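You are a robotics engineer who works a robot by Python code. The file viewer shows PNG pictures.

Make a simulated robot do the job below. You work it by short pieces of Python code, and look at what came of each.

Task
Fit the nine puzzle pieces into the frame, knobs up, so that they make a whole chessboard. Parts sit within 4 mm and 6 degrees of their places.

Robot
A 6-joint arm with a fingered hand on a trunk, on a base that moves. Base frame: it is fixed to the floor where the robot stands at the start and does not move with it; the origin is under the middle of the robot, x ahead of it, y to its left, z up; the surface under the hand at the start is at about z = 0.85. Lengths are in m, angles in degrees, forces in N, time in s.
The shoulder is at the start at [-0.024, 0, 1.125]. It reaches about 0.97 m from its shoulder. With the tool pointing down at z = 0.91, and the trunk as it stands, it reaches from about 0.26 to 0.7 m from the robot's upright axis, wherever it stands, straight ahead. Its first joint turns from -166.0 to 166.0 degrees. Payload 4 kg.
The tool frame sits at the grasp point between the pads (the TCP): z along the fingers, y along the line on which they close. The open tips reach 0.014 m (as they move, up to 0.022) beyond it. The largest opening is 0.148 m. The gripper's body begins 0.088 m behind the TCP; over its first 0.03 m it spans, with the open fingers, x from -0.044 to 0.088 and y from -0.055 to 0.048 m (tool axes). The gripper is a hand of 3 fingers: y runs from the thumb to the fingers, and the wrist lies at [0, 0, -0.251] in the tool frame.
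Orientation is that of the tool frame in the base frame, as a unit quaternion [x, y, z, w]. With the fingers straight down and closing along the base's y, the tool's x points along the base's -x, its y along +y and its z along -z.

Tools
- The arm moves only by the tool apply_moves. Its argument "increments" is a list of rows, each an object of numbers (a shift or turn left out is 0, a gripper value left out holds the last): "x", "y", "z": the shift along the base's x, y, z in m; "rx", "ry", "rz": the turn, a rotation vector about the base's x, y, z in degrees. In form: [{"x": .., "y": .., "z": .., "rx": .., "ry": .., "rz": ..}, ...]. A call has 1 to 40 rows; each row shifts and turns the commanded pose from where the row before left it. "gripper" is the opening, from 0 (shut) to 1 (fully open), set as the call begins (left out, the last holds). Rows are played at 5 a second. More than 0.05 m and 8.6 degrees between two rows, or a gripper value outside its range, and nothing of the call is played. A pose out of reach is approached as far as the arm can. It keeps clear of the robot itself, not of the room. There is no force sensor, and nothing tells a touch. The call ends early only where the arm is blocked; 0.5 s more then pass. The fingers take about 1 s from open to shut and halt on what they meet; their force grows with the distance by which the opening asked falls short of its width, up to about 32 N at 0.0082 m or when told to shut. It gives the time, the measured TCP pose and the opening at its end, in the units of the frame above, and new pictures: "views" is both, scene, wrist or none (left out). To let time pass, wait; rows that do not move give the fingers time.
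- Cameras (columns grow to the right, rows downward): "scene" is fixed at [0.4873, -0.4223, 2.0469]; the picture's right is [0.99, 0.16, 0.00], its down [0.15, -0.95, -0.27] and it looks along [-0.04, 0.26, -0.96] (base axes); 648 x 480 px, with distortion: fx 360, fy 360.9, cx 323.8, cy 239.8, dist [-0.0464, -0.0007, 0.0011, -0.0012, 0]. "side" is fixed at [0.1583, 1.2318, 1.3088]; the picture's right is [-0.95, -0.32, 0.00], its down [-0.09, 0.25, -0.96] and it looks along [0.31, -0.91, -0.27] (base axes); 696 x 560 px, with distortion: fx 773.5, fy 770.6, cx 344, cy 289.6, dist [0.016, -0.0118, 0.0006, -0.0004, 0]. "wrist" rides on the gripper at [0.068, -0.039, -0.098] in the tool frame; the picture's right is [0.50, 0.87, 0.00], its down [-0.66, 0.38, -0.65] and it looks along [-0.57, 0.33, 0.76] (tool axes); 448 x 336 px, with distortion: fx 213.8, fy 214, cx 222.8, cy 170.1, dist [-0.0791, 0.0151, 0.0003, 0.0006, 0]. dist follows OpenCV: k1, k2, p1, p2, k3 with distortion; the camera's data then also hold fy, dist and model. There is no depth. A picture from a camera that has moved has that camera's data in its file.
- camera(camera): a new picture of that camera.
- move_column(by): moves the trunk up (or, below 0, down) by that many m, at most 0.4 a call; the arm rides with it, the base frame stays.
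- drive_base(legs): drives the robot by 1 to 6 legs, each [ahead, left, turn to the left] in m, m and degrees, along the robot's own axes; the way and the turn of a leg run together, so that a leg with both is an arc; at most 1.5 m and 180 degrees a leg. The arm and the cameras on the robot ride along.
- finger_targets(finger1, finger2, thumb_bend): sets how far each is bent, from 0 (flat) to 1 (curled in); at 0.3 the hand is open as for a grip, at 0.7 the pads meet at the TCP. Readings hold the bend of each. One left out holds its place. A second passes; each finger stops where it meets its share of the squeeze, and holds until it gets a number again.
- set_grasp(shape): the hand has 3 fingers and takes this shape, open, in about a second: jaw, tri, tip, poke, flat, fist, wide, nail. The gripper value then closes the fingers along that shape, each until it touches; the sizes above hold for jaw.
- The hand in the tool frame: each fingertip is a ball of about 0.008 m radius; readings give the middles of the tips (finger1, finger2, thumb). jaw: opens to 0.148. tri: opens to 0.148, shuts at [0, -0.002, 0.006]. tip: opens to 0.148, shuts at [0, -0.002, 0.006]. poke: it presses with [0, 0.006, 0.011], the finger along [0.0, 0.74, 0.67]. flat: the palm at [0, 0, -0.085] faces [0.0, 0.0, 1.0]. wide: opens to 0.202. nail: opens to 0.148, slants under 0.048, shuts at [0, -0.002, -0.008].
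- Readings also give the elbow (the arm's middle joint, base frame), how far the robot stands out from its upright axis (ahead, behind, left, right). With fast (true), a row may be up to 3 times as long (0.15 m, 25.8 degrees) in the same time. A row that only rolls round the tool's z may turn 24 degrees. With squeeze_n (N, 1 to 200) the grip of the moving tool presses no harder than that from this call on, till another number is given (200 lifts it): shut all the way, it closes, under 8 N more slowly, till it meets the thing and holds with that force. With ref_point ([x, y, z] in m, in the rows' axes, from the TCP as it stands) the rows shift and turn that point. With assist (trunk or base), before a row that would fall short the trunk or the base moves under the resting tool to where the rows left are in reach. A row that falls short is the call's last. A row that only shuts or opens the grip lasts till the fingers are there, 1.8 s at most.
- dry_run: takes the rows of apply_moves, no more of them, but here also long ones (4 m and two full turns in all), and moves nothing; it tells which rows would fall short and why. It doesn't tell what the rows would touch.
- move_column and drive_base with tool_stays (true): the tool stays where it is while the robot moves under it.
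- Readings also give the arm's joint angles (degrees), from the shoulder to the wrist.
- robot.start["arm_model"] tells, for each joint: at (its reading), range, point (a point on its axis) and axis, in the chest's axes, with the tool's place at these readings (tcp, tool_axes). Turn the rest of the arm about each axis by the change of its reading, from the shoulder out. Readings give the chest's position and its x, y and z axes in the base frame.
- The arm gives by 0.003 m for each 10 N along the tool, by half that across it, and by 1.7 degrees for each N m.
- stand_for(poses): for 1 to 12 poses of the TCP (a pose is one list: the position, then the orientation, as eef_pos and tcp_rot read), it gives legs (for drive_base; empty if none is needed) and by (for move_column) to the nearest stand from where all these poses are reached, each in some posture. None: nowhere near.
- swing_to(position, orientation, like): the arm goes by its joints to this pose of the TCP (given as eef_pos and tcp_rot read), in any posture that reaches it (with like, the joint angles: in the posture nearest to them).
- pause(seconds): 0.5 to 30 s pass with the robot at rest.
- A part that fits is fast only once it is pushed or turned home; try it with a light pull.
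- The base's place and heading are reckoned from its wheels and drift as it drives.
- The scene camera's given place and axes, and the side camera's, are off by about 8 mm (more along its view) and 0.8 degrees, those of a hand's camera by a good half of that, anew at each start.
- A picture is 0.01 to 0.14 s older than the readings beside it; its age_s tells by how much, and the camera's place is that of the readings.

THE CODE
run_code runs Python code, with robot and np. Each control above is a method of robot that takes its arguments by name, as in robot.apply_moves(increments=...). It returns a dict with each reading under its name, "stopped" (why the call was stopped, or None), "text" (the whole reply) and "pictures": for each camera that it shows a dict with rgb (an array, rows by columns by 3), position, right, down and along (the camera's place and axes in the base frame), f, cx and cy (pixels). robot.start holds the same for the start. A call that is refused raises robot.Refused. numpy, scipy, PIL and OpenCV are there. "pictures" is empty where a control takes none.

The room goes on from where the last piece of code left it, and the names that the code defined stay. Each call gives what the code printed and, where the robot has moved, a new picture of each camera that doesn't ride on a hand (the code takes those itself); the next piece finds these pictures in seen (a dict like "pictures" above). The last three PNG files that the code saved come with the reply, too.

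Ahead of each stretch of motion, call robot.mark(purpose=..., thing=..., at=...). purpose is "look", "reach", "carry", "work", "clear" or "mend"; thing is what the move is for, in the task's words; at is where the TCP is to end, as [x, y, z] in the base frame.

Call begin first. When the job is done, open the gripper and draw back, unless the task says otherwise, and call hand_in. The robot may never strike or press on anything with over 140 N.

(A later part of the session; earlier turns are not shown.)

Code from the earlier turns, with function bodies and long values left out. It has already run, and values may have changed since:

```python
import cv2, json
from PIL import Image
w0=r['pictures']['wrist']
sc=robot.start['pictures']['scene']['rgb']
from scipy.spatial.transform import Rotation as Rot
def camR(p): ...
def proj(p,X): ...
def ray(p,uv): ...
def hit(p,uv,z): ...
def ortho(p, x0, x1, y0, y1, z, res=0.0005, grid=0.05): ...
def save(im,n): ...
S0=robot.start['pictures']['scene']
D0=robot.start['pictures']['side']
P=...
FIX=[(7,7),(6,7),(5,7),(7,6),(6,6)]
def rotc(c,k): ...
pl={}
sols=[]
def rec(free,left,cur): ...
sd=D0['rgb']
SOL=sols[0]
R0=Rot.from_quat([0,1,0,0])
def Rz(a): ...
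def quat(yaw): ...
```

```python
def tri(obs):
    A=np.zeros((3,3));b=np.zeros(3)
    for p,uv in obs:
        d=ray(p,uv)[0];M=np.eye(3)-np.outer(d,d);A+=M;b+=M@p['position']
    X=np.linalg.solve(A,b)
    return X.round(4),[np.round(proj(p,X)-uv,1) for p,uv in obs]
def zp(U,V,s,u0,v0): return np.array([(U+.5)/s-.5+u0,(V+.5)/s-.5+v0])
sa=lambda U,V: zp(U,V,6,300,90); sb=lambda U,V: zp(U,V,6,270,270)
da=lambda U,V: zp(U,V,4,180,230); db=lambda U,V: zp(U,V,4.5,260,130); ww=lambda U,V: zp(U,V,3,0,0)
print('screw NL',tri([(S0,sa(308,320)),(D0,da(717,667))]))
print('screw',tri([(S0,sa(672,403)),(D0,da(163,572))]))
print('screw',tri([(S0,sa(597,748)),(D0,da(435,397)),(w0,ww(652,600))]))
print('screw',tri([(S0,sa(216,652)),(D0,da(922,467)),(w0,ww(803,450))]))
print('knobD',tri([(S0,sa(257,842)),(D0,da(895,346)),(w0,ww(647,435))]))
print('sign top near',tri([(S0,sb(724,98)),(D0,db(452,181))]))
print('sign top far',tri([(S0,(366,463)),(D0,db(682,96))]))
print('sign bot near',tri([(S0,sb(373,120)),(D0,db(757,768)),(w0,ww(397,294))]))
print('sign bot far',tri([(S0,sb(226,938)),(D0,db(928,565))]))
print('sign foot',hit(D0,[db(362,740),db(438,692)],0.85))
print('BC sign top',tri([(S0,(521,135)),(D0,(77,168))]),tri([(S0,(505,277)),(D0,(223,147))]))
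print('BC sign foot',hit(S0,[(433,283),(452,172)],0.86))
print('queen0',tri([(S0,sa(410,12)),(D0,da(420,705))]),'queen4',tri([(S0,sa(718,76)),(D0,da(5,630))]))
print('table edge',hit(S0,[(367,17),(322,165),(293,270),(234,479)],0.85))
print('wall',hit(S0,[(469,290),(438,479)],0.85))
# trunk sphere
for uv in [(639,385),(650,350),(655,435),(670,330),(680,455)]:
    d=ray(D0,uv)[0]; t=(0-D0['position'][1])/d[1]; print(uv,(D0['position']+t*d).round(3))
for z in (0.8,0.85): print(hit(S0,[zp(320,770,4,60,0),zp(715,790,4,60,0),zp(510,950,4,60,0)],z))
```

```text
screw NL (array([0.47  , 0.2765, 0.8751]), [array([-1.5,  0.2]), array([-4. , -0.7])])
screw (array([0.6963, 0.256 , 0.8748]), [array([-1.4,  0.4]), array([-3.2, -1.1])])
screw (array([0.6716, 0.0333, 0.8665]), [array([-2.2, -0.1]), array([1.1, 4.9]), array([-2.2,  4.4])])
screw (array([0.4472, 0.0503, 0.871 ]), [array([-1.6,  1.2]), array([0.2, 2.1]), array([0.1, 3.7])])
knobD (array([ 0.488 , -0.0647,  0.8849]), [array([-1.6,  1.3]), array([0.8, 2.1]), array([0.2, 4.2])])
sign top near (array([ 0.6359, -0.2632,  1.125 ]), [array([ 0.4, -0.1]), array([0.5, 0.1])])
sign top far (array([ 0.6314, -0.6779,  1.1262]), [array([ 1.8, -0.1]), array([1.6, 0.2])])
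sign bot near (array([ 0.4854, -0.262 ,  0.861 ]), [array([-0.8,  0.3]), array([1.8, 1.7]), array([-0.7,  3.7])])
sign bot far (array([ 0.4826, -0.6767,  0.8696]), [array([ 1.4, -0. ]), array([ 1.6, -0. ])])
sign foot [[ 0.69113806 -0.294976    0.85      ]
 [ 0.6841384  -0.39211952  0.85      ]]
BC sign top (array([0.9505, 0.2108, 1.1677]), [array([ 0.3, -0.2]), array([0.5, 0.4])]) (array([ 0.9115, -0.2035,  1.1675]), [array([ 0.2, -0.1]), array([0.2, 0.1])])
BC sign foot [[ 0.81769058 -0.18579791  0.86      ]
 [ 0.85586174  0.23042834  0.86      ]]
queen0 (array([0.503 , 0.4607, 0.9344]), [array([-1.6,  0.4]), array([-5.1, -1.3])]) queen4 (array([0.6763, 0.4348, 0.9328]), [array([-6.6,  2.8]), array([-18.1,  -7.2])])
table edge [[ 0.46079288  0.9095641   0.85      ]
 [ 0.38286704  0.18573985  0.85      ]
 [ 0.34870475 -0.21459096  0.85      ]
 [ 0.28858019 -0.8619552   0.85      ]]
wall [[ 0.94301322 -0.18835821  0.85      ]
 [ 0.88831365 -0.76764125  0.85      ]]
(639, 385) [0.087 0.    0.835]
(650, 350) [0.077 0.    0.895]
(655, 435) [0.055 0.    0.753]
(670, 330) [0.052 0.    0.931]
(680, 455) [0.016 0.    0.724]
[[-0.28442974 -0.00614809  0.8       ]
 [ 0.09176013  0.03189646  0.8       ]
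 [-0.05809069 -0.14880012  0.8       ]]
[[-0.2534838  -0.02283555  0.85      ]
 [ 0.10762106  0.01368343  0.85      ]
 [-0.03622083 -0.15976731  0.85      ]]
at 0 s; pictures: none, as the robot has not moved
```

```python
lib = r'''
import numpy as np, cv2
from scipy.spatial.transform import Rotation as Rot
from scipy.optimize import least_squares
from scipy.ndimage import map_coordinates, gaussian_filter1d
DN=['s','c','h','a','b','zf']   # cell, inset, thickness, frame inner half, outer half, frame top over piece top
def lin(**k):
    v=np.zeros(7)
    for n,x in k.items(): v[DN.index(n) if n in DN else 6]=x
    return v
def dvec(G): return np.array([G[n] for n in DN]+[1.])
def cell_edges(cells,light0,off=(0,0),outer=True,skip=None,bottom=True):
    # list of (M0,M1,kind,outward normal or None,light?)
    E=[];cs=set(cells)
    for (i,j) in cells:
        li=((i+j)%2==0)==light0
        for dx,dy in((1,0),(0,1),(-1,0),(0,-1)):
            tx,ty=-dy,dx
            inner=(i+dx,j+dy) in cs
            if inner and not li: continue
            if not inner and (not outer or (skip and skip(i+dx,j+dy))): continue
            for zz,kind in ([(0,'in')] if inner else [(0,'top'),(-1,'bot')][:1+bottom]):
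                Ms=[]
                for t in(-.5,.5):
                    cc=0 if inner else -1
                    Ms.append(np.array([lin(s=i+off[0]+dx*.5+tx*t,c=cc*dx),lin(s=j+off[1]+dy*.5+ty*t,c=cc*dy),lin(h=zz)]))
                E.append((Ms[0],Ms[1],kind,np.array([dx,dy,0.]),li))
    return E
def frame_edges(FIX):
    E=cell_edges(FIX,True,off=(-3.5,-3.5),skip=lambda i,j:i>7 or j>7)
    for dx,dy in((1,0),(0,1),(-1,0),(0,-1)):
        tx,ty=-dy,dx
        for k in range(8):
            for nm,kind,z,sg in(('a','fin',lin(zf=1),-1),('b','fout',lin(zf=1),1),('a','ffloor',lin(h=-1),-1)):
                Ms=[np.array([lin(**{nm:dx},s=tx*t),lin(**{nm:dy},s=ty*t),z]) for t in(k-4,k-3)]
                E.append((Ms[0],Ms[1],kind,sg*np.array([dx,dy,0.]),True))
    return E
def boxes_piece(cells,G,off=(0,0),knob=True):
    s=G['s'];c=G['c'];B=[];cs=set(cells)
    for i,j in cells:
        g=lambda a,b:0 if (a,b) in cs else c
        x=(i+off[0])*s;y=(j+off[1])*s
        B.append([x-s/2+g(i-1,j),y-s/2+g(i,j-1),-G['h'],x+s/2-g(i+1,j),y+s/2-g(i,j+1),0])
    if knob: B.append([-.0075,-.0075,0,.0075,.0075,.022])
    return np.array(B)
def boxes_frame(FIX,G):
    a,b,z=G['a'],G['b'],G['zf'];lo=-G['h']-.004
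    return np.r_[boxes_piece(FIX,G,(-3.5,-3.5),False),[[-b,-b,lo,-a,b,z],[a,-b,lo,b,b,z],[-b,-b,lo,b,-a,z],[-b,a,lo,b,b,z]]]
def occluded(C,X,objs):
    occ=np.zeros(len(X),bool)
    for T,B in objs:
        c=(C-T[:3,3])@T[:3,:3];x=(X-T[:3,3])@T[:3,:3]
        d=c-x;d=d/np.linalg.norm(d,axis=1,keepdims=True);d[np.abs(d)<1e-9]=1e-9
        lo=B[:,:3]+1e-4;hi=B[:,3:]-1e-4
        t0=(lo[None]-x[:,None])/d[:,None];t1=(hi[None]-x[:,None])/d[:,None]
        tn=np.minimum(t0,t1).max(2);tf=np.maximum(t0,t1).min(2)
        occ|=((tf>np.maximum(tn,0))).any(1)
    return occ
def mkT(p,R):
    T=np.eye(4);T[:3,:3]=R.as_matrix() if hasattr(R,'as_matrix') else R;T[:3,3]=p;return T
def T6(v): return mkT(v[:3],Rot.from_rotvec(v[3:6]))
def V6(T): return np.r_[T[:3,3],Rot.from_matrix(T[:3,:3]).as_rotvec()]
def Tp(x,y,z,a):
    c,s=np.cos(a),np.sin(a);return np.array([[c,-s,0,x],[s,c,0,y],[0,0,1,z],[0,0,0,1.]])
def camT(p):
    R=np.array([p['right'],p['down'],p['along']],float).T;u,_,v=np.linalg.svd(R);return mkT(p['position'],u@v)
def withT(p,T):
    q=dict(p);q['position']=T[:3,3].copy();q['right'],q['down'],q['along']=T[:3,:3].T;return q
def projc(p,c):
    x=c[...,0]/c[...,2];y=c[...,1]/c[...,2]
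    k1,k2,p1,p2,k3=p['dist'];r2=x*x+y*y;f=1+k1*r2+k2*r2**2
    return np.stack([p['f']*(x*f+2*p1*x*y+p2*(r2+2*x*x))+p['cx'],p['fy']*(y*f+p1*(r2+2*y*y)+2*p2*x*y)+p['cy']],-1)
def tf(T,X): return X@T[:3,:3].T+T[:3,3]
inv=np.linalg.inv
def measure(p,Tc,To,E,G,occ,mask=None,rng=2.5,kinds=None,ns=None,ming=4.):
    # sub-pixel edge points for one object in one picture
    d=dvec(G);Tco=inv(Tc)@To;img=p['rgb'].astype(np.float32);H,W=img.shape[:2]
    Ms=[];meta=[]
    Co=inv(Tco)[:3,3]
    for M0,M1,kind,nrm,li in E:
        if kinds and kind not in kinds: continue
        c=tf(Tco,np.array([M0@d,M1@d]))
        if (c[:,2]<.02).any() or (np.hypot(c[:,0],c[:,1])/c[:,2]>1.6).any(): continue
        L=np.linalg.norm(np.diff(projc(p,c),axis=0))
        facing=(Co-M0@d)@nrm>0
        if kind in('bot','ffloor') and not facing: continue
        if kind=='top' and facing and not li: continue
        m=min(.4,max(.12,2.6/max(L,1)));n=int(np.clip(L*(1-2*m)/4,1,6))
        for t in m+(1-2*m)*(np.arange(n)+.5)/n:
            Ms.append(M0*(1-t)+M1*t);meta.append(((M1-M0)@d,nrm,kind+('F' if facing and kind in('top','fin','fout') else ''),li,L*(1-2*m)/n))
    if not Ms: return None
    Ms=np.array(Ms);X=Ms@d;tg=np.array([m[0] for m in meta]);nr=np.array([m[1] for m in meta])
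    uv=projc(p,tf(Tco,X));t2=projc(p,tf(Tco,X+tg*.01))-uv;t2/=np.linalg.norm(t2,axis=1,keepdims=True)
    n2=np.c_[t2[:,1],-t2[:,0]];o2=projc(p,tf(Tco,X+nr*1e-4))-uv;n2*=np.sign((n2*o2).sum(1))[:,None]
    ok=(uv[:,0]>5)&(uv[:,0]<W-6)&(uv[:,1]>5)&(uv[:,1]<H-6)
    ok&=~occluded(Tc[:3,3],tf(To,X+np.array([0,0,1e-4])+nr*5e-5),occ)
    for sg in(-1,1):
        isin=np.array([m[2]=='in' for m in meta])
        ok&=~(isin&occluded(Tc[:3,3],tf(To,X+np.array([0,0,1e-4])+nr*sg*.002),occ))
    if mask is not None: ok&=~mask[np.clip(uv[:,1].round().astype(int),0,H-1),np.clip(uv[:,0].round().astype(int),0,W-1)]
    out=[];ss=np.arange(-rng-3,rng+3.01,.25)
    for k in np.where(ok)[0]:
        w=meta[k][4];tt=np.linspace(-w/2,w/2,max(2,int(w)+1))*.9
        pts=uv[k]+ss[:,None,None]*n2[k]+tt[None,:,None]*t2[k]
        pr=cv2.remap(img,pts[...,0].astype(np.float32),pts[...,1].astype(np.float32),cv2.INTER_CUBIC).mean(1)
        g=gaussian_filter1d(pr,2.0,axis=0,order=1,mode='nearest')*4
        kind,li=meta[k][2],meta[k][3]
        lum=g.mean(1);chroma=g[:,0]-g[:,2];rg=g[:,0]-g[:,1]
        if kind in('in','topF','finF','foutF'): sgn=-lum
        elif kind in('top','bot') and li: sgn=-chroma*1.3
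        elif kind in('top','bot'): sgn=np.linalg.norm(g,axis=1)/1.7*(lum>-3)
        elif kind=='fout': sgn=-chroma
        elif kind=='fin': sgn=-g[:,0]
        else: sgn=-rg*1.3
        win=np.abs(ss)<=rng;i=np.argmax(np.where(win,sgn,-1e9))
        if sgn[i]<ming or not(win[i-1] and win[i+1]): continue
        sl=slice(max(0,i-8),i+9);ww=np.clip(sgn[sl]-.5*sgn[i],0,None);e=(ww*ss[sl]).sum()/ww.sum()
        out.append((Ms[k],uv[k]+e*n2[k],n2[k],kind,li,sgn[i],e))
    if not out: return None
    return dict(M=np.array([o[0] for o in out]),q=np.array([o[1] for o in out]),n=np.array([o[2] for o in out]),kind=np.array([o[3] for o in out]),li=np.array([o[4] for o in out]),g=np.array([o[5] for o in out]),e=np.array([o[6] for o in out]))
def eres(p,Tco,ob,d): return ((projc(p,tf(Tco,ob['M']@d))-ob['q'])*ob['n']).sum(1)
def overlay(p,items,G,scale=3,roi=None,obs=()):
    im=p['rgb'];u0,v0,u1,v1=roi or(0,0,im.shape[1],im.shape[0])
    im=cv2.resize(im[v0:v1,u0:u1],None,fx=scale,fy=scale,interpolation=cv2.INTER_CUBIC)
    f=lambda q:tuple(int(x) for x in np.round(((np.asarray(q)-[u0,v0]+.5)*scale-.5)*16))
    d=dvec(G)
    for Tco,E in items:
        for M0,M1,kind,nrm,li in E:
            if kind in('bot','ffloor'): continue
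            c=tf(Tco,np.array([M0@d,M1@d]))
            if (c[:,2]<.02).any() or (np.hypot(c[:,0],c[:,1])/c[:,2]>1.6).any(): continue
            q=projc(p,c);cv2.line(im,f(q[0]),f(q[1]),(0,255,255),1,cv2.LINE_AA,4)
    for ob in obs:
        if ob is not None:
            for q in ob['q']: cv2.circle(im,f(q),24,(255,0,255),-1,cv2.LINE_AA,4)
    return im
'''
open('lib.py','w').write(lib); exec(lib)
G=dict(s=0.026,c=0.0005,h=0.012,a=0.105,b=0.120,zf=0.0,z0=0.85,fl=0.004)
ED={n:cell_edges(q['c'],q['light']) for n,q in P.items()}; ED['fr']=frame_edges(FIX)
def boxes(n,G): return boxes_frame(FIX,G) if n=='fr' else boxes_piece(P[n]['c'],G)
pose={n:np.array([*q['p'],np.radians(q['a'])]) for n,q in P.items()}; pose['fr']=np.array([0.576,0.159,np.radians(-4.6)])
def objT(n,pose,G): return Tp(pose[n][0],pose[n][1],G['z0']+G['h']+(G['fl'] if n=='fr' else 0),pose[n][2])
def fit3(p,Tc,n,pose,G,mask=None,rngs=(3,2,1.5),kinds=None):
    po=dict(pose);d=dvec(G)
    for rng in rngs:
        occ=[(objT(m,po,G),boxes(m,G)) for m in po]
        ob=measure(p,Tc,objT(n,po,G),ED[n],G,occ,mask,rng,kinds)
        if ob is None or len(ob['q'])<5: return None,None,None
        r=least_squares(lambda v:eres(p,inv(Tc)@objT(n,{n:v},G),ob,d),po[n],loss='soft_l1',f_scale=.3,x_scale=[1e-3,1e-3,1e-2])
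        po[n]=r.x
    return r.x,ob,r.fun
obs=[]
for n in pose:
    x,ob,f=fit3(S0,camT(S0),n,pose,G); pose[n]=x; obs.append(ob)
    print(n,x[:2].round(4),np.degrees(x[2]).round(1),len(f),f.std().round(2))
save(overlay(S0,[(inv(camT(S0))@objT(n,pose,G),ED[n]) for n in pose],G,6,(300,90,480,280),obs),'a.png')
save(overlay(D0,[(inv(camT(D0))@objT(n,pose,G),ED[n]) for n in pose],G,3,(60,230,520,480)),'b.png')
save(overlay(w0,[(inv(camT(w0))@objT(n,pose,G),ED[n]) for n in pose],G,3),'c.png')
```

```text
A [0.496  0.3873] -5.6 21 0.2
B [0.8263 0.3397] 44.6 21 0.18
C [0.7621 0.0696] -13.6 23 0.2
D [ 0.4929 -0.0573] 10.3 22 0.17
E [ 0.7042 -0.083 ] 48.2 22 0.15
F [ 0.8039 -0.304 ] 22.4 22 0.13
G [ 0.7885 -0.4527] 51.2 21 0.17
H [ 0.7799 -0.6107] -13.8 26 0.17
I [ 0.394  -0.4559] 6.6 20 0.13
fr [0.5761 0.1624] -5.6 96 0.21
at 0 s; pictures: a.png, b.png, c.png
```

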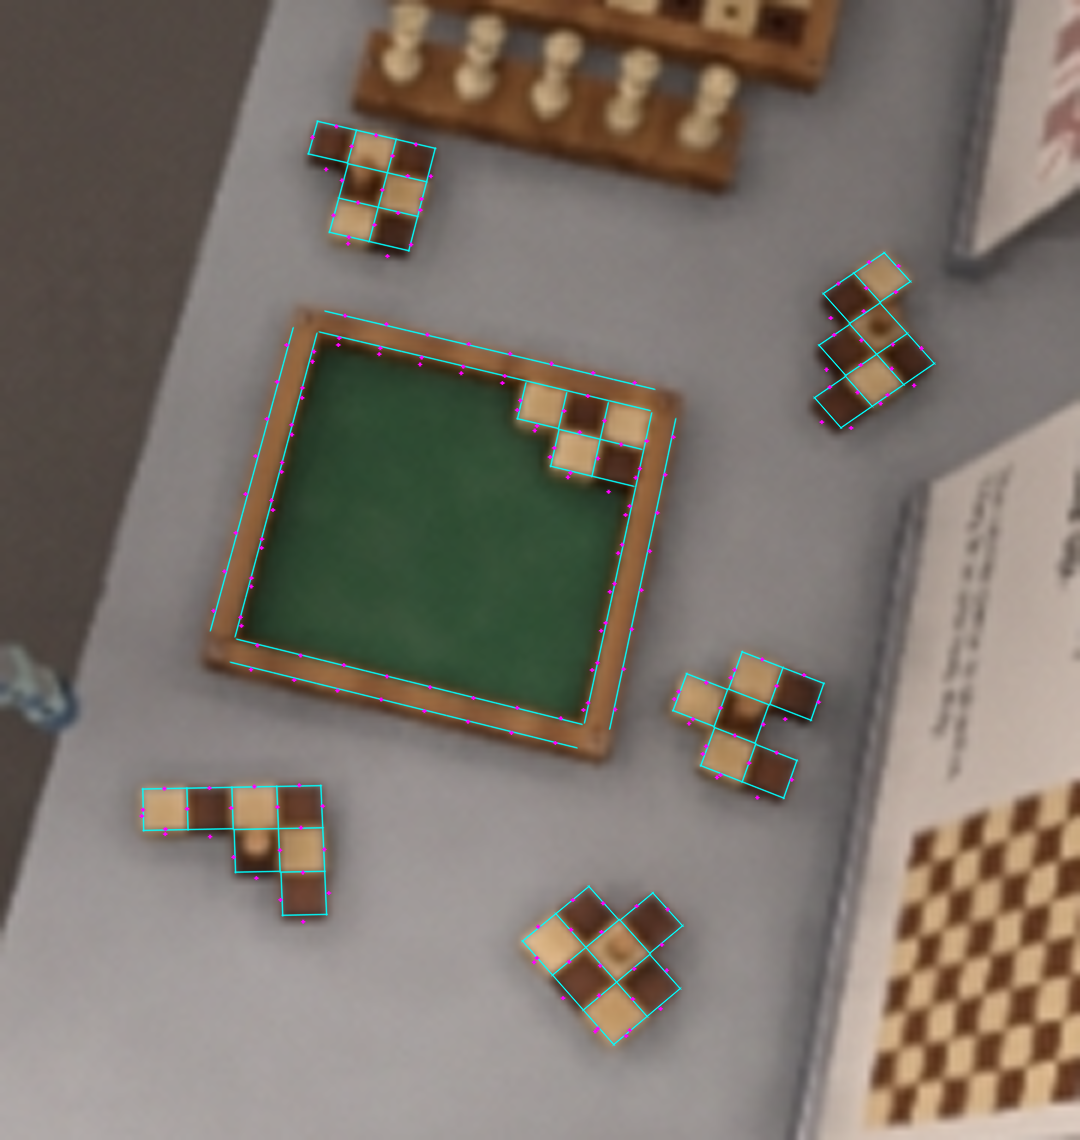

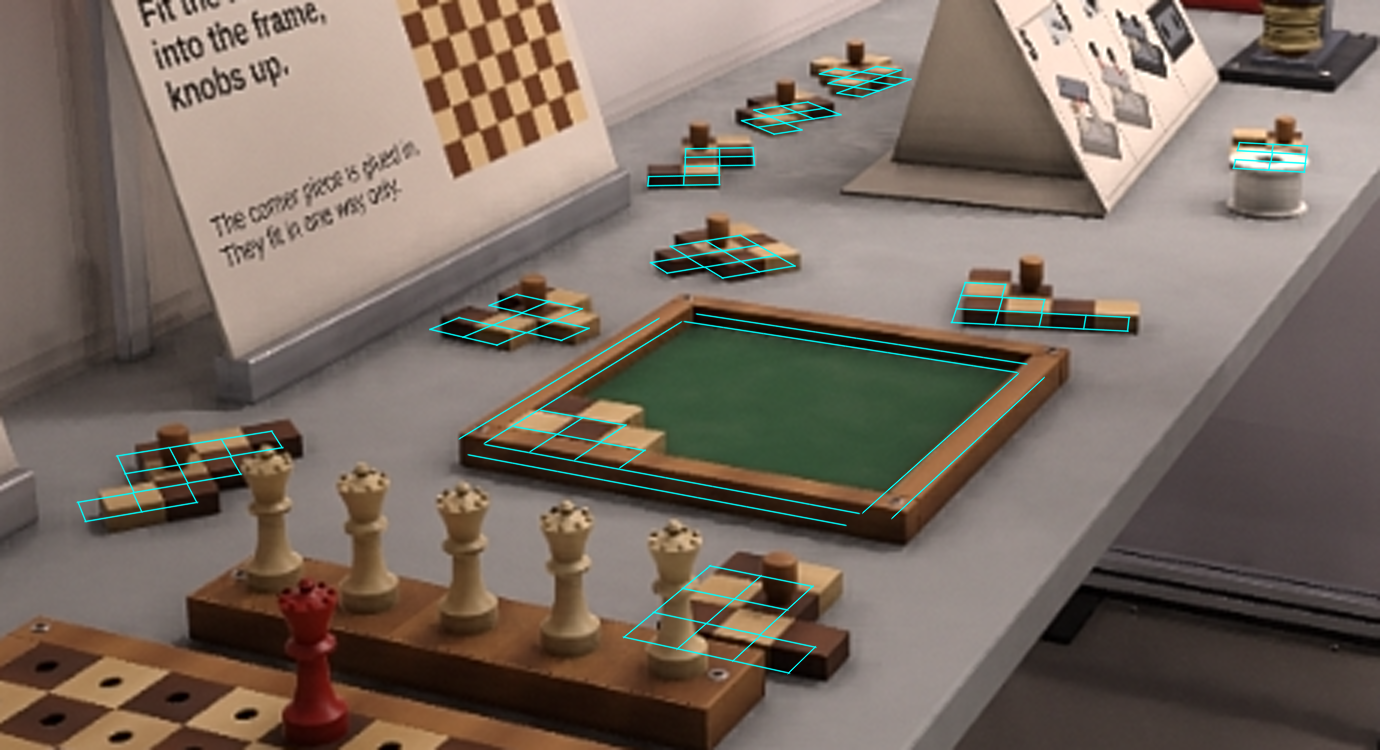

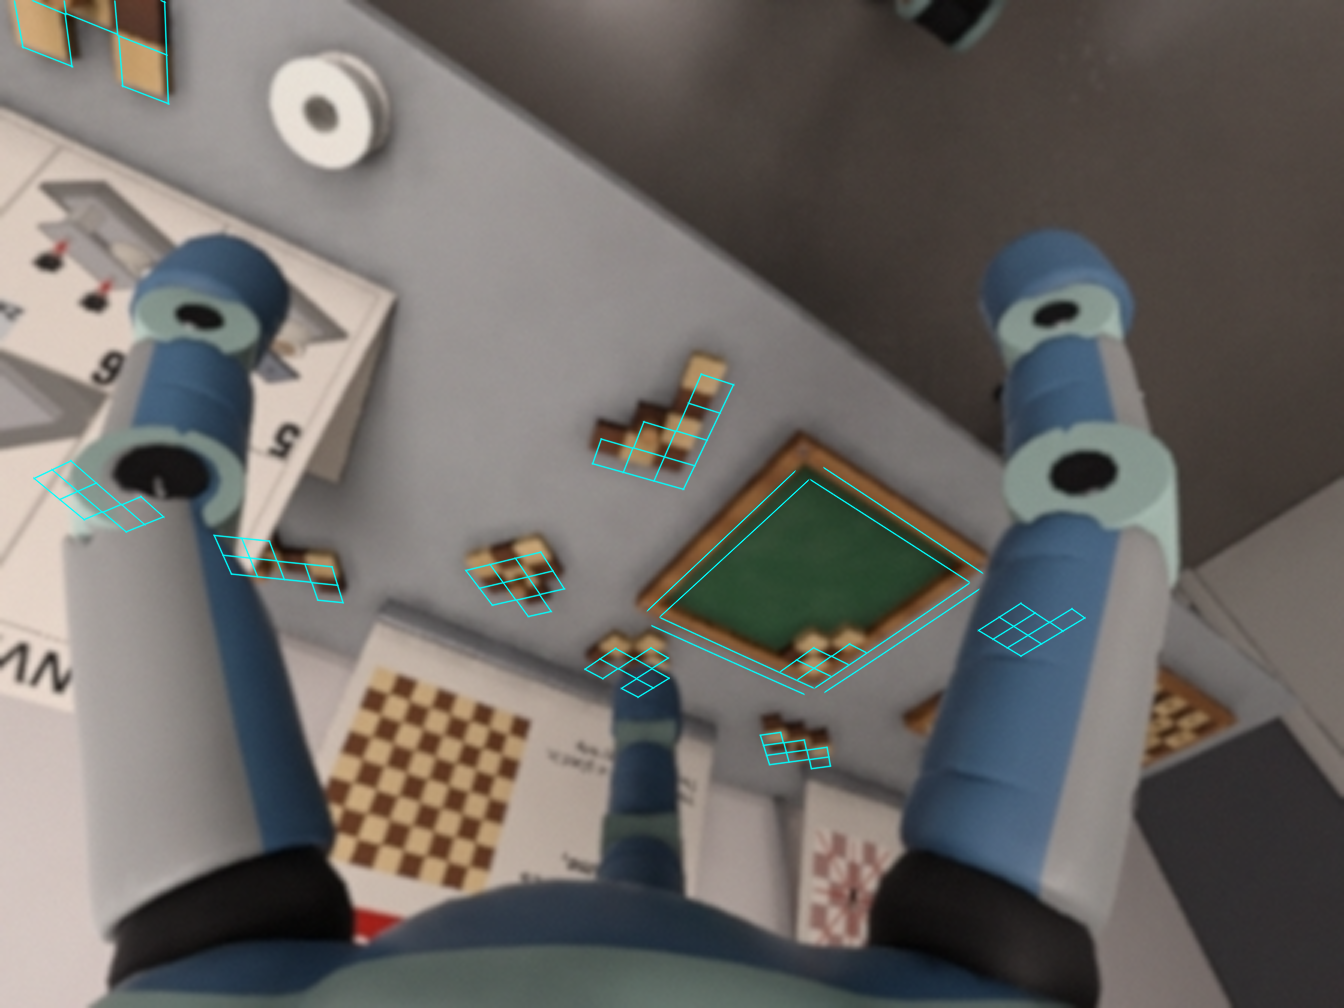

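```python
def toolT(r): return mkT(np.array(r['eef_pos']),Rot.from_quat(r['tcp_rot']))
HE0=inv(toolT(robot.start))@camT(w0)
print(HE0.round(4))
def pnp_prior(p,X,uv,sp,sr):
    T0=camT(p)
    f=lambda v:np.r_[(projc(p,tf(inv(T0@T6(v)),X))-uv).ravel(),v[:3]/sp,v[3:]/sr]
    r=least_squares(f,np.zeros(6),x_scale=[1e-3]*3+[1e-2]*3);print(r.x.round(4),r.fun.round(1));return r.x
Tf=objT('fr',pose,G);m=.1125
scr=tf(Tf,np.array([[-m,m,0],[m,m,0],[m,-m,0],[-m,-m,0]]))
kn=lambda n:np.array([*pose[n][:2],0.883])
dD=pnp_prior(D0,np.r_[scr,[kn(n) for n in 'ACDEFGHI']],np.array([da(717,667),da(163,572),da(435,397),da(922,467),da(561,745),da(231,372),da(895,346),da(477,290),da(453,166),da(567,110),da(660,59),da(1233,159)]),.015,.02)
dW=pnp_prior(w0,np.r_[scr[2:],[kn('D')],tf(objT('I',pose,G),np.array([[.039,.039,0],[.039,-.013,0]])),tf(Tf,np.array([[.12,.12,0]]))],np.array([ww(652,600),ww(803,450),ww(647,435),ww(163,94),ww(68,56),ww(815,684)]),.015,.02)
handmask0=np.zeros((336,448),np.uint8)
for poly in ([(215,230),(295,280),(245,520),(340,840),(360,940),(600,870),(608,680),(650,660),(688,690),(690,880),(870,940),(900,830),(1000,520),(980,270),(1060,222),(1140,280),(1190,470),(1110,1008),(90,1008),(60,480),(130,280)],):
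    cv2.fillPoly(handmask0,[(np.array(poly)/3).astype(np.int32)],1)
handmask0=cv2.dilate(handmask0,np.ones((7,7),np.uint8))>0
def polymask(shape,polys):
    m=np.zeros(shape[:2],np.uint8)
    for q in polys: cv2.fillPoly(m,[np.array(q).round().astype(np.int32)],1)
    return m>0
sidemask=polymask(D0['rgb'].shape,[[(120,420),(138,375),(300,398),(300,440),(320,445),(320,490),(120,450)],[(466,277),(498,277),(498,305),(466,305)]])
w0mask=handmask0|polymask(w0['rgb'].shape,[[(0,33),(135,96),(85,195),(0,240)]])

# ---- general bundle adjustment
class BA:
    def __init__(s): s.v={};s.prior={};s.views=[]
    def add(s,n,x,mu=None,sg=None):
        s.v[n]=np.atleast_1d(np.array(x,float))
        if sg is not None: s.prior[n]=(np.atleast_1d(np.array(x if mu is None else mu,float)),np.ones(len(s.v[n]))*sg)
    def G(s,v=None):
        v=v or s.v;return {k:float(v[k][0]) for k in DN+['z0','fl']}
    def cam(s,w,v=None):
        v=v or s.v
        if 'tool' in w:
            T=w['tool']@T6(v[w['name']])@HE0@T6(v['he'])
            return Tp(v[w['st']][0],v[w['st']][1],v[w['st']][2],v[w['st']][3])@T if w.get('st') else T
        return w['T0']@T6(v[w['cam']])
    def obj(s,key,v=None,w=None):
        v=v or s.v;G=s.G(v);x=v[key]
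        if key.endswith('_h'): return s.cam(w,v)@inv(HE0@T6(v['he']))@T6(x[:6]*[1,1,1,0,0,0])@mkT([0,0,0],Rot.from_rotvec([x[3],x[4],0])*R0*Rot.from_rotvec([0,0,x[5]]))
        return Tp(x[0],x[1],G['z0']+G['h']+(G['fl'] if key=='fr' or key.endswith('_p') else 0),x[2])
    def meas(s,w,rng):
        G=s.G();Tc=s.cam(w);nm=lambda k:k.split('_')[0]
        occ=[(s.obj(k,w=w),boxes(nm(k),G)) for k in w['objs']]
        w['obs']={}
        for k in w['objs']:
            if k in w.get('skip',()): continue
            kinds=w.get('kinds',{}).get(k,['in'] if k.endswith('_p') else (['in','top'] if k.endswith('_h') else None))
            ob=measure(w['p'],Tc,s.obj(k,w=w),ED[nm(k)],G,occ,w.get('mask'),rng,kinds)
            if ob is not None: w['obs'][k]=ob
    def vres(s,w,v):
        d=dvec(s.G(v));Ti=inv(s.cam(w,v));out=[np.zeros(0)];b=v['bias_'+w['cam']]
        for k,ob in w['obs'].items():
            e=eres(w['p'],Ti@s.obj(k,v,w),ob,d);kd=ob['kind']
            e=e+b[0]*(kd=='in')+b[1]*((kd=='topF')|(kd=='finF')|(kd=='foutF'))+b[2]*((kd=='top')&ob['li'])+b[3]*((kd=='top')&~ob['li'])+b[4]*((kd=='bot')|(kd=='ffloor'))+b[5]*(kd=='fin')
            sg=np.where(kd=='in',.15,np.where((kd=='bot')|(kd=='ffloor'),.4,.25))*w.get('sg',1)
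            out.append(e/sg)
        return np.concatenate(out)
    def deps(s,w):
        return set(DN+['z0','fl','bias_'+w['cam']]+list(w['obs'])+([w['name'],'he',w.get('st')] if 'tool' in w else [w['cam']]))
    def solve(s,free=None,views=None,it=6):
        views=views if views is not None else s.views
        free=list(free if free is not None else s.v);idx={};n=0
        for k in free: idx[k]=slice(n,n+len(s.v[k]));n+=len(s.v[k])
        for _ in range(it):
            H=np.eye(n)*1e-3;g=np.zeros(n)
            for w in views:
                ks=[k for k in free if k in s.deps(w)]
                r=s.vres(w,s.v)
                if not ks or not len(r): continue
                wt=1/(1+(r/2)**2);J=[];ii=[]
                for k in ks:
                    for j in range(len(s.v[k])):
                        v=dict(s.v);v[k]=s.v[k].copy();v[k][j]+=1e-6
                        J.append((s.vres(w,v)-r)/1e-6);ii.append(idx[k].start+j)
                J=np.array(J);H[np.ix_(ii,ii)]+=(J*wt)@J.T;g[ii]+=(J*wt)@r
            for k in free:
                if k in s.prior:
                    mu,sg=s.prior[k];ii=np.arange(idx[k].start,idx[k].stop);H[ii,ii]+=1/sg**2;g[ii]+=(s.v[k]-mu)/sg**2
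            dx=-np.linalg.solve(H,g)
            for k in free: s.v[k]=s.v[k]+dx[idx[k]]
        C=np.linalg.inv(H);s.sd={k:np.sqrt(np.diag(C)[idx[k]]) for k in free}
    def show(s,ks):
        for k in ks: print(k,(s.v[k]*1000).round(2),'+-',(s.sd[k]*1000).round(2) if k in s.sd else '')
    def ov(s,w,scale=3,roi=None):
        return overlay(w['p'],[(inv(s.cam(w))@s.obj(k,w=w),ED[k.split('_')[0]]) for k in w['objs']],s.G(),scale,roi,w['obs'].values())
ba=BA()
for k,sg in dict(s=.002,c=.001,h=.003,a=.01,b=.01,zf=.003,z0=.01,fl=.003).items(): ba.add(k,G[k],sg=sg)
for n in pose: ba.add(n,pose[n],sg=np.array([.05,.05,.2]))
r8=np.radians
ba.add('scene',np.zeros(6),sg=np.array([.006,.006,.012]+[r8(.6)]*3))
ba.add('side',dD,mu=np.zeros(6),sg=np.array([.006,.006,.012]+[r8(.6)]*3))
ba.add('he',dW,mu=np.zeros(6),sg=np.array([.003,.003,.006]+[r8(.4)]*3))
SGV=np.array([.0004]*3+[r8(.1)]*3)
ba.add('w0',np.zeros(6),sg=SGV)
for c in('scene','side','wrist'): ba.add('bias_'+c,np.zeros(6),sg=.2)
allk=list(pose)
ba.views=[dict(p=S0,cam='scene',T0=camT(S0),objs=allk),dict(p=D0,cam='side',T0=camT(D0),objs=allk,mask=sidemask),dict(p=w0,cam='wrist',name='w0',tool=toolT(robot.start),objs=allk,mask=w0mask,skip=['G','H','A'])]
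for rng in(2.5,2,1.5,1.5):
    for w in ba.views: ba.meas(w,rng)
    ba.solve()
ba.show(ba.v)
print([ (len(ba.vres(w,ba.v)),ba.vres(w,ba.v).std().round(2)) for w in ba.views])
save(ba.ov(ba.views[1],3,(60,230,520,480)),'b.png');save(ba.ov(ba.views[2]),'c.png')
```

```text
[[ 0.5015 -0.6549 -0.5653  0.0668]
 [ 0.8651  0.3786  0.329  -0.0396]
 [-0.0014 -0.6541  0.7564 -0.0974]
 [ 0.      0.      0.      1.    ]]
[-0.0341  0.0086 -0.0016  0.0005  0.0206  0.0049] [-0.5  1.2 -0.   1.2  0.5  1.6 -0.2  1.3 -0.1 -2.2 -0.2 -0.8  0.  -0.8
  0.2 -0.7 -0.2 -0.2  0.1 -0.1  0.3 -0.3  0.2 -0.4 -2.3  0.6 -0.1  0.
  1.   0.2]
[ 0.0088  0.0102 -0.0024 -0.0082 -0.0119  0.0102] [-1.4  0.7  0.5 -0.4  0.5  0.5  0.1 -0.5  0.   0.4  0.1 -0.6  0.6  0.7
 -0.2 -0.4 -0.6  0.5]
s [26.05] +- [0.17]
c [0.42] +- [0.11]
h [11.07] +- [0.28]
a [104.25] +- [0.68]
b [120.27] +- [0.78]
zf [-0.08] +- [0.11]
z0 [848.28] +- [3.85]
fl [6.03] +- [0.11]
A [478.13 379.24 -82.91] +- [3.12 4.19 5.5 ]
B [807.46 335.22 798.77] +- [4.03 4.5  5.44]
C [ 747.48   65.56 -218.89] +- [3.75 3.53 7.36]
D [481.42 -63.68 201.4 ] +- [3.01 2.92 4.93]
E [692.36 -86.51 860.7 ] +- [3.6  3.25 6.62]
F [ 794.72 -305.5   408.93] +- [4.24 3.68 4.9 ]
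G [ 781.62 -453.76  914.71] +- [4.4  4.1  7.83]
H [ 775.6  -611.35 -228.78] +- [4.65 4.73 6.81]
I [ 389.02 -462.58  127.76] +- [3.43 3.77 5.41]
fr [560.93 155.22 -83.68] +- [3.12 3.43 3.56]
scene [  2.82   5.69   3.32   0.06 -11.75 -12.04] +- [3.78 3.   6.98 1.2  2.14 3.4 ]
side [-1.37  7.3   8.4  -2.48  6.89  0.49] +- [4.89 3.62 8.89 0.27 3.3  1.  ]
he [ 1.49  1.66 -8.19  1.95  4.65  5.27] +- [2.63 2.54 3.94 1.89 2.8  3.02]
w0 [ 0.01  0.02 -0.05 -0.24  0.36  0.1 ] +- [0.4  0.4  0.4  1.69 1.69 1.71]
bias_scene [139.26  -0.83  48.5   80.5    2.84 -44.54] +- [20.98 48.35 62.03 55.87 57.98 95.26]
bias_side [  33.01   53.54  131.84  -85.41  114.51 -130.06] +- [ 21.86  51.89  57.41  62.69 134.4   83.81]
bias_wrist [ 280.38  127.61   87.64 -108.   -312.89   63.03] +- [29.51 58.87 85.91 72.43 82.87 84.58]
[(291, np.float64(0.57)), (304, np.float64(0.9)), (193, np.float64(0.76))]
at 0 s; pictures: b.png, c.png
```

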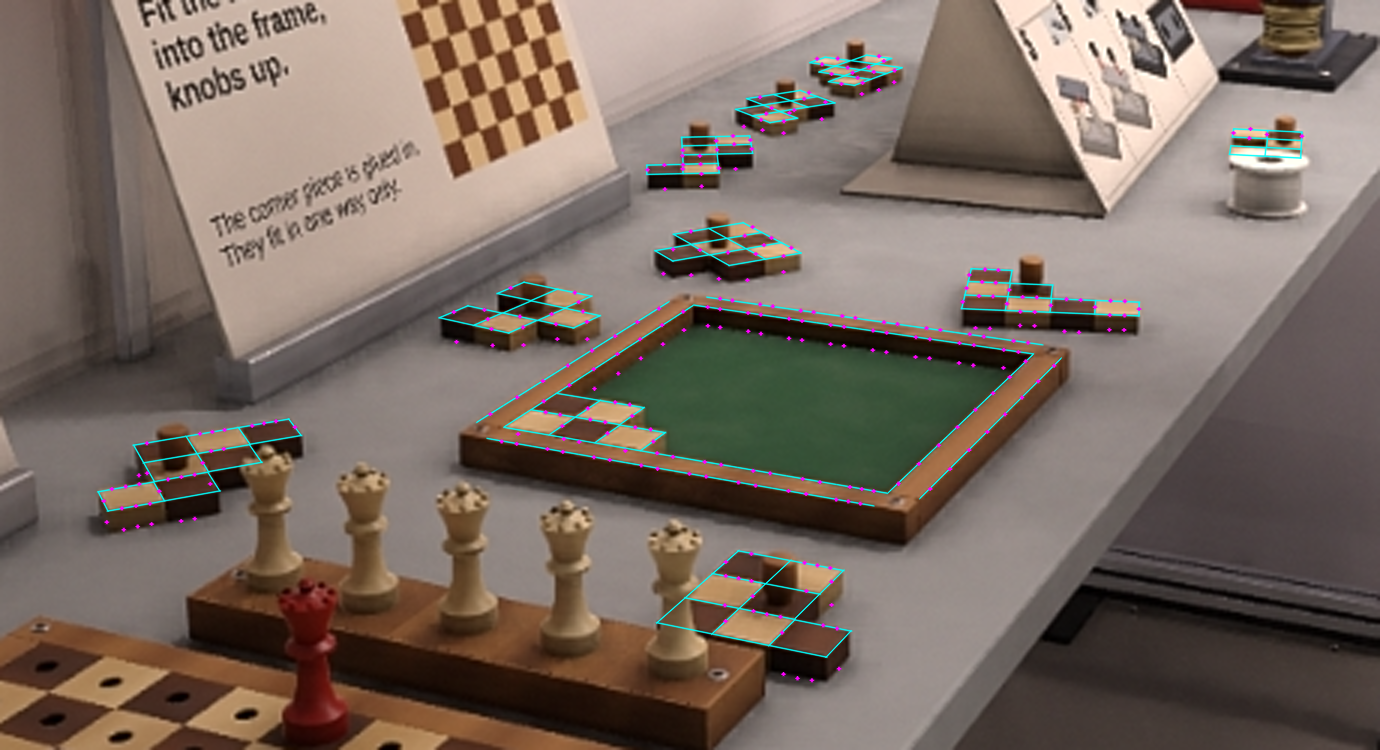

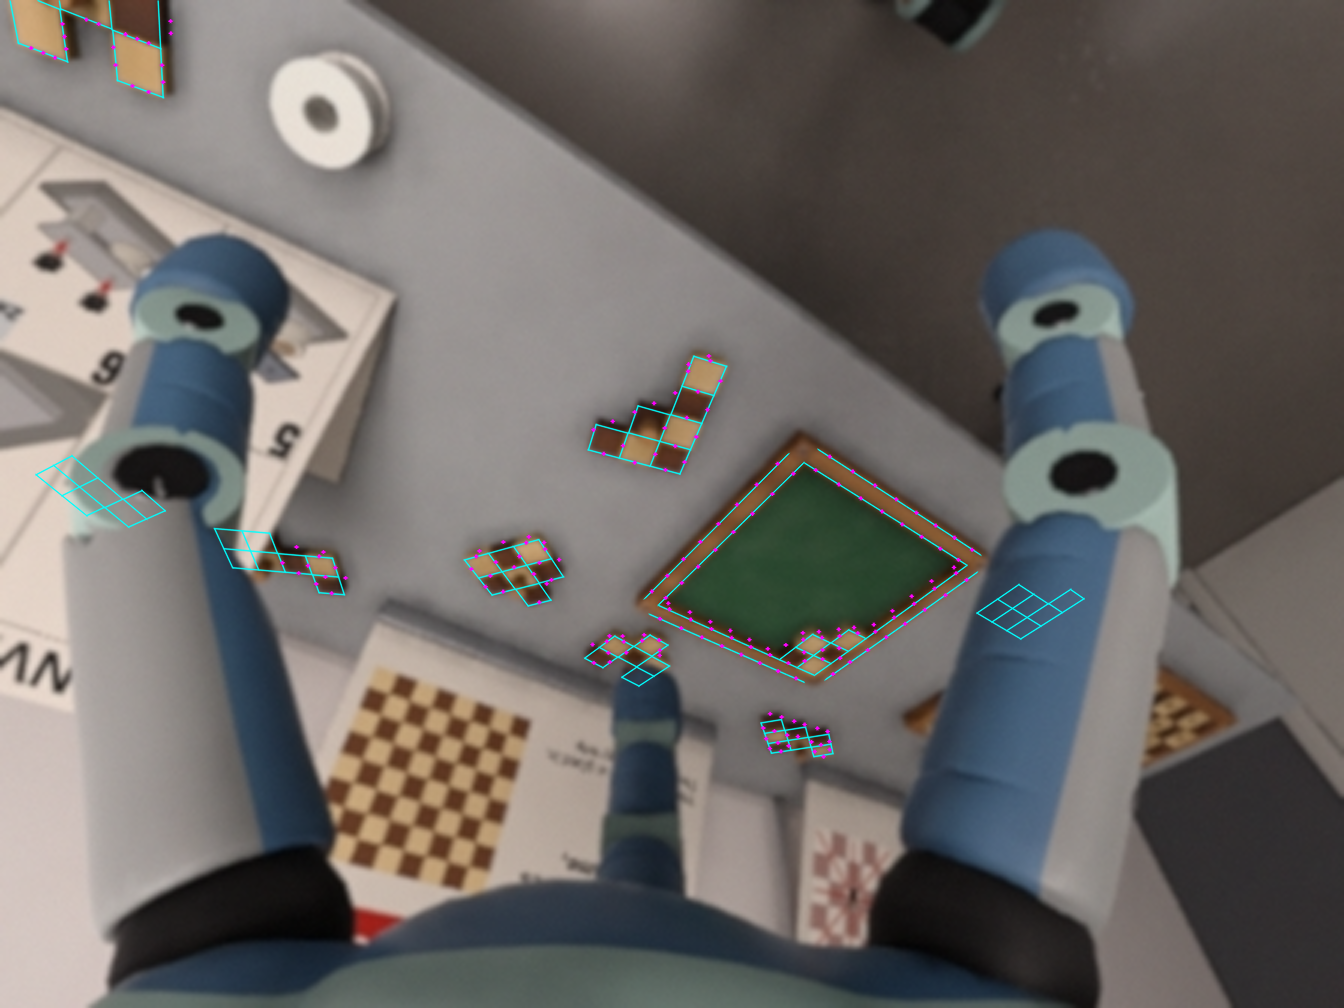

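```python
ims=[]
for i in range(3):
    r=robot.camera(camera='wrist');p=r['pictures']['wrist'];ims.append(p['rgb'].astype(float))
    print({k:v for k,v in r.items() if k not in('pictures','text')},p['position'],p['right'],p['along'])
print((ims[0]-ims[1]).std())
G=ba.G()
Dc=withT(D0,ba.cam(ba.views[1]));Sc=withT(S0,ba.cam(ba.views[0]));Wc=withT(w0,ba.cam(ba.views[2]))
# knob profile of piece A and D in the side view
out=[]
for n in 'ADC':
    T=ba.obj(n);o=T[:3,3];rt=np.array(Dc['right']);
    xs=np.arange(-.03,.03,.00015);zs=np.arange(.035,-.035,-.00015)
    X=o+xs[None,:,None]*rt+zs[:,None,None]*np.array([0,0,1.])
    uv=proj(Dc,X).astype(np.float32);im=np.ascontiguousarray(cv2.remap(Dc['rgb'],uv[...,0],uv[...,1],cv2.INTER_CUBIC))
    im=np.clip(255*(im/255.)**.7,0,255).astype(np.uint8)
    for z in(0,.01,.02):
        for x in(-.01,0,.01): cv2.circle(im,(int((x+.03)/.00015),int((.035-z)/.00015)),2,(0,255,255),-1)
    out.append(im)
save(np.hstack(out),'a.png')
print('sign top near',tri([(Sc,sb(724,98)),(Dc,db(452,181))]))
print('sign top far',tri([(Sc,(366,463)),(Dc,db(682,96))]))
print('BC sign top',tri([(Sc,(521,135)),(Dc,(77,168))]),tri([(Sc,(505,277)),(Dc,(223,147))]))
print('BC sign foot',hit(Sc,[(433,283),(452,172)],0.86))
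print('queen0',tri([(Sc,sa(410,12)),(Dc,da(420,705))]))
print('table edge',hit(Sc,[(367,17),(322,165),(293,270),(234,479)],0.848),hit(Wc,[ww(350,0),ww(600,175),ww(990,445)],.848))
print('wall',hit(Sc,[(469,290),(438,479)],0.848))
```

```text
{'stopped': None, 'taken': ''} [ 0.2445 -0.1872  1.2719] [-5.015e-01  8.651e-01 -3.000e-04] [ 0.5653  0.3275 -0.7571]
{'stopped': None, 'taken': ''} [ 0.2445 -0.1872  1.2719] [-5.015e-01  8.651e-01 -3.000e-04] [ 0.5653  0.3275 -0.7571]
{'stopped': None, 'taken': ''} [ 0.2445 -0.1872  1.2719] [-5.015e-01  8.651e-01 -3.000e-04] [ 0.5653  0.3275 -0.7571]
1.6871957706617
sign top near (array([ 0.6288, -0.2658,  1.1128]), [array([-0.3,  0. ]), array([-0.4, -0.1])])
sign top far (array([ 0.6268, -0.6845,  1.1129]), [array([-0.7,  0. ]), array([-0.7, -0.1])])
BC sign top (array([0.9376, 0.2129, 1.157 ]), [array([ 0.1, -0. ]), array([0.1, 0.1])]) (array([ 0.9027, -0.2034,  1.1564]), [array([-1.1,  0.3]), array([-1.2, -0.6])])
BC sign foot [[ 0.8061186  -0.18811037  0.86      ]
 [ 0.83770797  0.22551705  0.86      ]]
queen0 (array([0.4905, 0.4607, 0.9257]), [array([ 0.1, -0. ]), array([0.3, 0.1])])
table edge [[ 0.43525116  0.89886955  0.848     ]
 [ 0.36808997  0.17718861  0.848     ]
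 [ 0.33980497 -0.22260088  0.848     ]
 [ 0.28910661 -0.8702284   0.848     ]] [[ 0.32749217 -0.33569478  0.848     ]
 [ 0.34279957 -0.17495917  0.848     ]
 [ 0.36420736  0.19561292  0.848     ]]
wall [[ 0.9309744  -0.18861833  0.848     ]
 [ 0.8854493  -0.76574592  0.848     ]]
at 0 s; pictures: a.png
```

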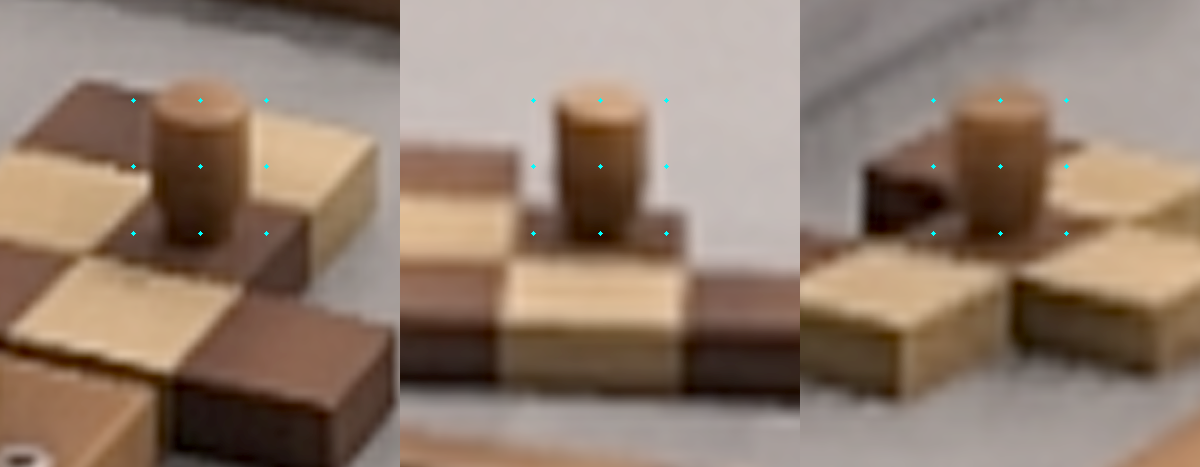

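```python
LOG=[]
cur=dict(p=np.array(robot.start['eef_pos']),yaw=0.0)
def yaw_of(r):
    M=(Rot.from_quat(r['tcp_rot'])*R0.inv()).as_matrix();return np.degrees(np.arctan2(M[1,0],M[0,0]))
def plan(pts,yaw1,vmax=.04,wmax=7.5,yspan=(0,1),rad=.04,nmin=2,start=None):
    st=start or cur
    W=[np.array(st['p'],float)]+[np.array(q,float) for q in pts];Q=[W[0]]
    for a,b,c in zip(W,W[1:],W[2:]):
        la,lc=np.linalg.norm(b-a),np.linalg.norm(c-b);ra,rc=min(rad,la*.5),min(rad,lc*.5)
        p0=b+(a-b)*ra/la;p2=b+(c-b)*rc/lc
        Q+=[(1-t)**2*p0+2*t*(1-t)*b+t*t*p2 for t in np.linspace(0,1,12)]
    Q=np.array(Q+[W[-1]]);L=np.r_[0,np.cumsum(np.linalg.norm(np.diff(Q,axis=0),axis=1))];tot=max(L[-1],1e-9)
    u=np.linspace(0,1,801);Pq=np.stack([np.interp(u*tot,L,Q[:,k]) for k in range(3)],1)
    f=np.clip((u-yspan[0])/(yspan[1]-yspan[0]),0,1);Y=st['yaw']+(yaw1-st['yaw'])*f
    # time per step: slower near both ends
    ds=tot/800;dist=np.minimum(u,1-u)[1:]*tot+ds/2
    v=np.minimum(vmax,np.sqrt(2*.012*dist)+.002)
    dt=np.maximum(ds/v,np.abs(np.diff(Y))/wmax);t=np.r_[0,np.cumsum(dt)]
    n=max(nmin,int(np.ceil(t[-1])));tt=np.linspace(0,t[-1],n+1)
    Pp=np.stack([np.interp(tt,t,Pq[:,k]) for k in range(3)],1);Yy=np.interp(tt,t,Y)
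    rows=[dict(x=float(d[0]),y=float(d[1]),z=float(d[2]),rz=float(a)) for d,a in zip(np.diff(Pp,axis=0),np.diff(Yy))]
    return rows,Pp,Yy
def play(rows,**k):
    r=robot.apply_moves(increments=rows,**k);global last;last=r
    cur['p']=cur['p']+np.array([[q.get(a,0) for a in 'xyz'] for q in rows]).sum(0);cur['yaw']+=sum(q.get('rz',0) for q in rows)
    LOG.append((dict(cur),{a:b for a,b in r.items() if a!='text'}))
    tl=(Rot.from_quat(r['tcp_rot'])*(Rz(cur['yaw'])*R0).inv()).as_rotvec(degrees=True)
    print('t',r['time'],'stopped',r['stopped'],'cmd',cur['p'].round(4),round(cur['yaw'],2),'err mm',((np.array(r['eef_pos'])-cur['p'])*1000).round(1),'rot',tl.round(2),'open',r['opening'],'J',r['joint angles'])
    return r
def go(pts,yaw1=None,gripper=None,views=None,squeeze_n=None,**kw):
    rows,_,_=plan(pts,cur['yaw'] if yaw1 is None else yaw1,**kw)
    k={a:b for a,b in dict(gripper=gripper,views=views,squeeze_n=squeeze_n).items() if b is not None}
    return play(rows,**k)
def snap(n=3):
    ps=[robot.camera(camera='wrist')['pictures']['wrist'] for _ in range(n)]
    p=dict(ps[-1]);p['rgb']=np.mean([q['rgb'] for q in ps],0).round().astype(np.uint8);return p
FRA=np.degrees(ba.v['fr'][2])
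for n in P:
    k,i,j,_=SOL[n];d=(FRA+90*k-np.degrees(ba.v[n][2])+180)%360-180
    print(n,round(d,1),tf(ba.obj('fr'),np.array([[(i-3.5)*.026,(j-3.5)*.026,0]])).round(4))
tgt=[*ba.v['D'][:2],0.975]
rows,_,_=plan([[tgt[0],tgt[1],1.06],tgt],20,rad=.08)
print(robot.dry_run(increments=rows)['text'])
robot.mark(purpose='reach',thing='puzzle piece (long L) by its knob',at=[float(tgt[0]),float(tgt[1]),0.882])
r=go([[tgt[0],tgt[1],1.06],tgt],20,gripper=0.27,rad=.08)
print(r['text'])
w1=snap();print((inv(toolT(r))@camT(w1)).round(4))
save(cv2.resize(w1['rgb'],None,fx=3,fy=3,interpolation=cv2.INTER_CUBIC),'w.png')
```

```text
A 90.0 [[0.5728 0.1412 0.8654]]
B -140.6 [[0.4951 0.1477 0.8654]]
C 97.7 [[0.5253 0.1973 0.8654]]
D -106.3 [[0.6203 0.085  0.8654]]
E -54.1 [[0.4907 0.0959 0.8654]]
F 151.8 [[0.6268 0.1627 0.8654]]
G 32.8 [[0.5793 0.2189 0.8654]]
H 98.3 [[0.5685 0.0894 0.8654]]
I -102.1 [[0.5038 0.2513 0.8654]]
every row is in reach
fingertips at the last pose, as now bent (base frame): [[0.402, -0.05, 0.97], [0.535, -0.001, 0.97], [0.51, -0.141, 0.97]]
t 2.5 stopped None cmd [ 0.4814 -0.0637  0.975 ] 20.0 err mm [ 0.5 -0.8  3.8] rot [ 0.25 -0.07 -0.19] open 0.0376 J [7.6, 23.2, 0.0, 100.4, 1.5, 48.8, -118.3]
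time: 2.5
eef_pos: [0.4819, -0.0645, 0.9788]
tcp_rot: [-0.172, 0.985, 0.002, 0.001]
opening: 0.0376
shape: jaw
bend: [0.61, 0.61, 0.6]
fingertips: [[0.022, 0.0128, 0.0065], [-0.0221, 0.0141, 0.006], [0.0001, -0.0273, 0.006]]
joint angles: [7.6, 23.2, 0.0, 100.4, 1.5, 48.8, -118.3]
elbow: [0.1993, -0.0245, 1.4298]
joints allow a turn about the tool's z of: [290.0, -50.0]
trunk travel left (down, up): [-0.275, 0.042]
robot x, y, heading: [-0.0021, -0.0019, 0.2]
stands out: [0.532, 0.278, 0.355, 0.26]
chest position: [-0.0537, -0.0005, 1.1292]
chest axes: [[0.9912, 0.0, -0.1321], [0.0, 1.0, 0.0], [0.1321, 0.0, 0.9912]]
[[ 0.5    -0.6555 -0.5659  0.0683]
 [ 0.866   0.3797  0.3253 -0.0395]
 [ 0.0016 -0.6528  0.7576 -0.0978]
 [ 0.      0.      0.      1.    ]]
at 2 s; pictures: scene, side, w.png
```

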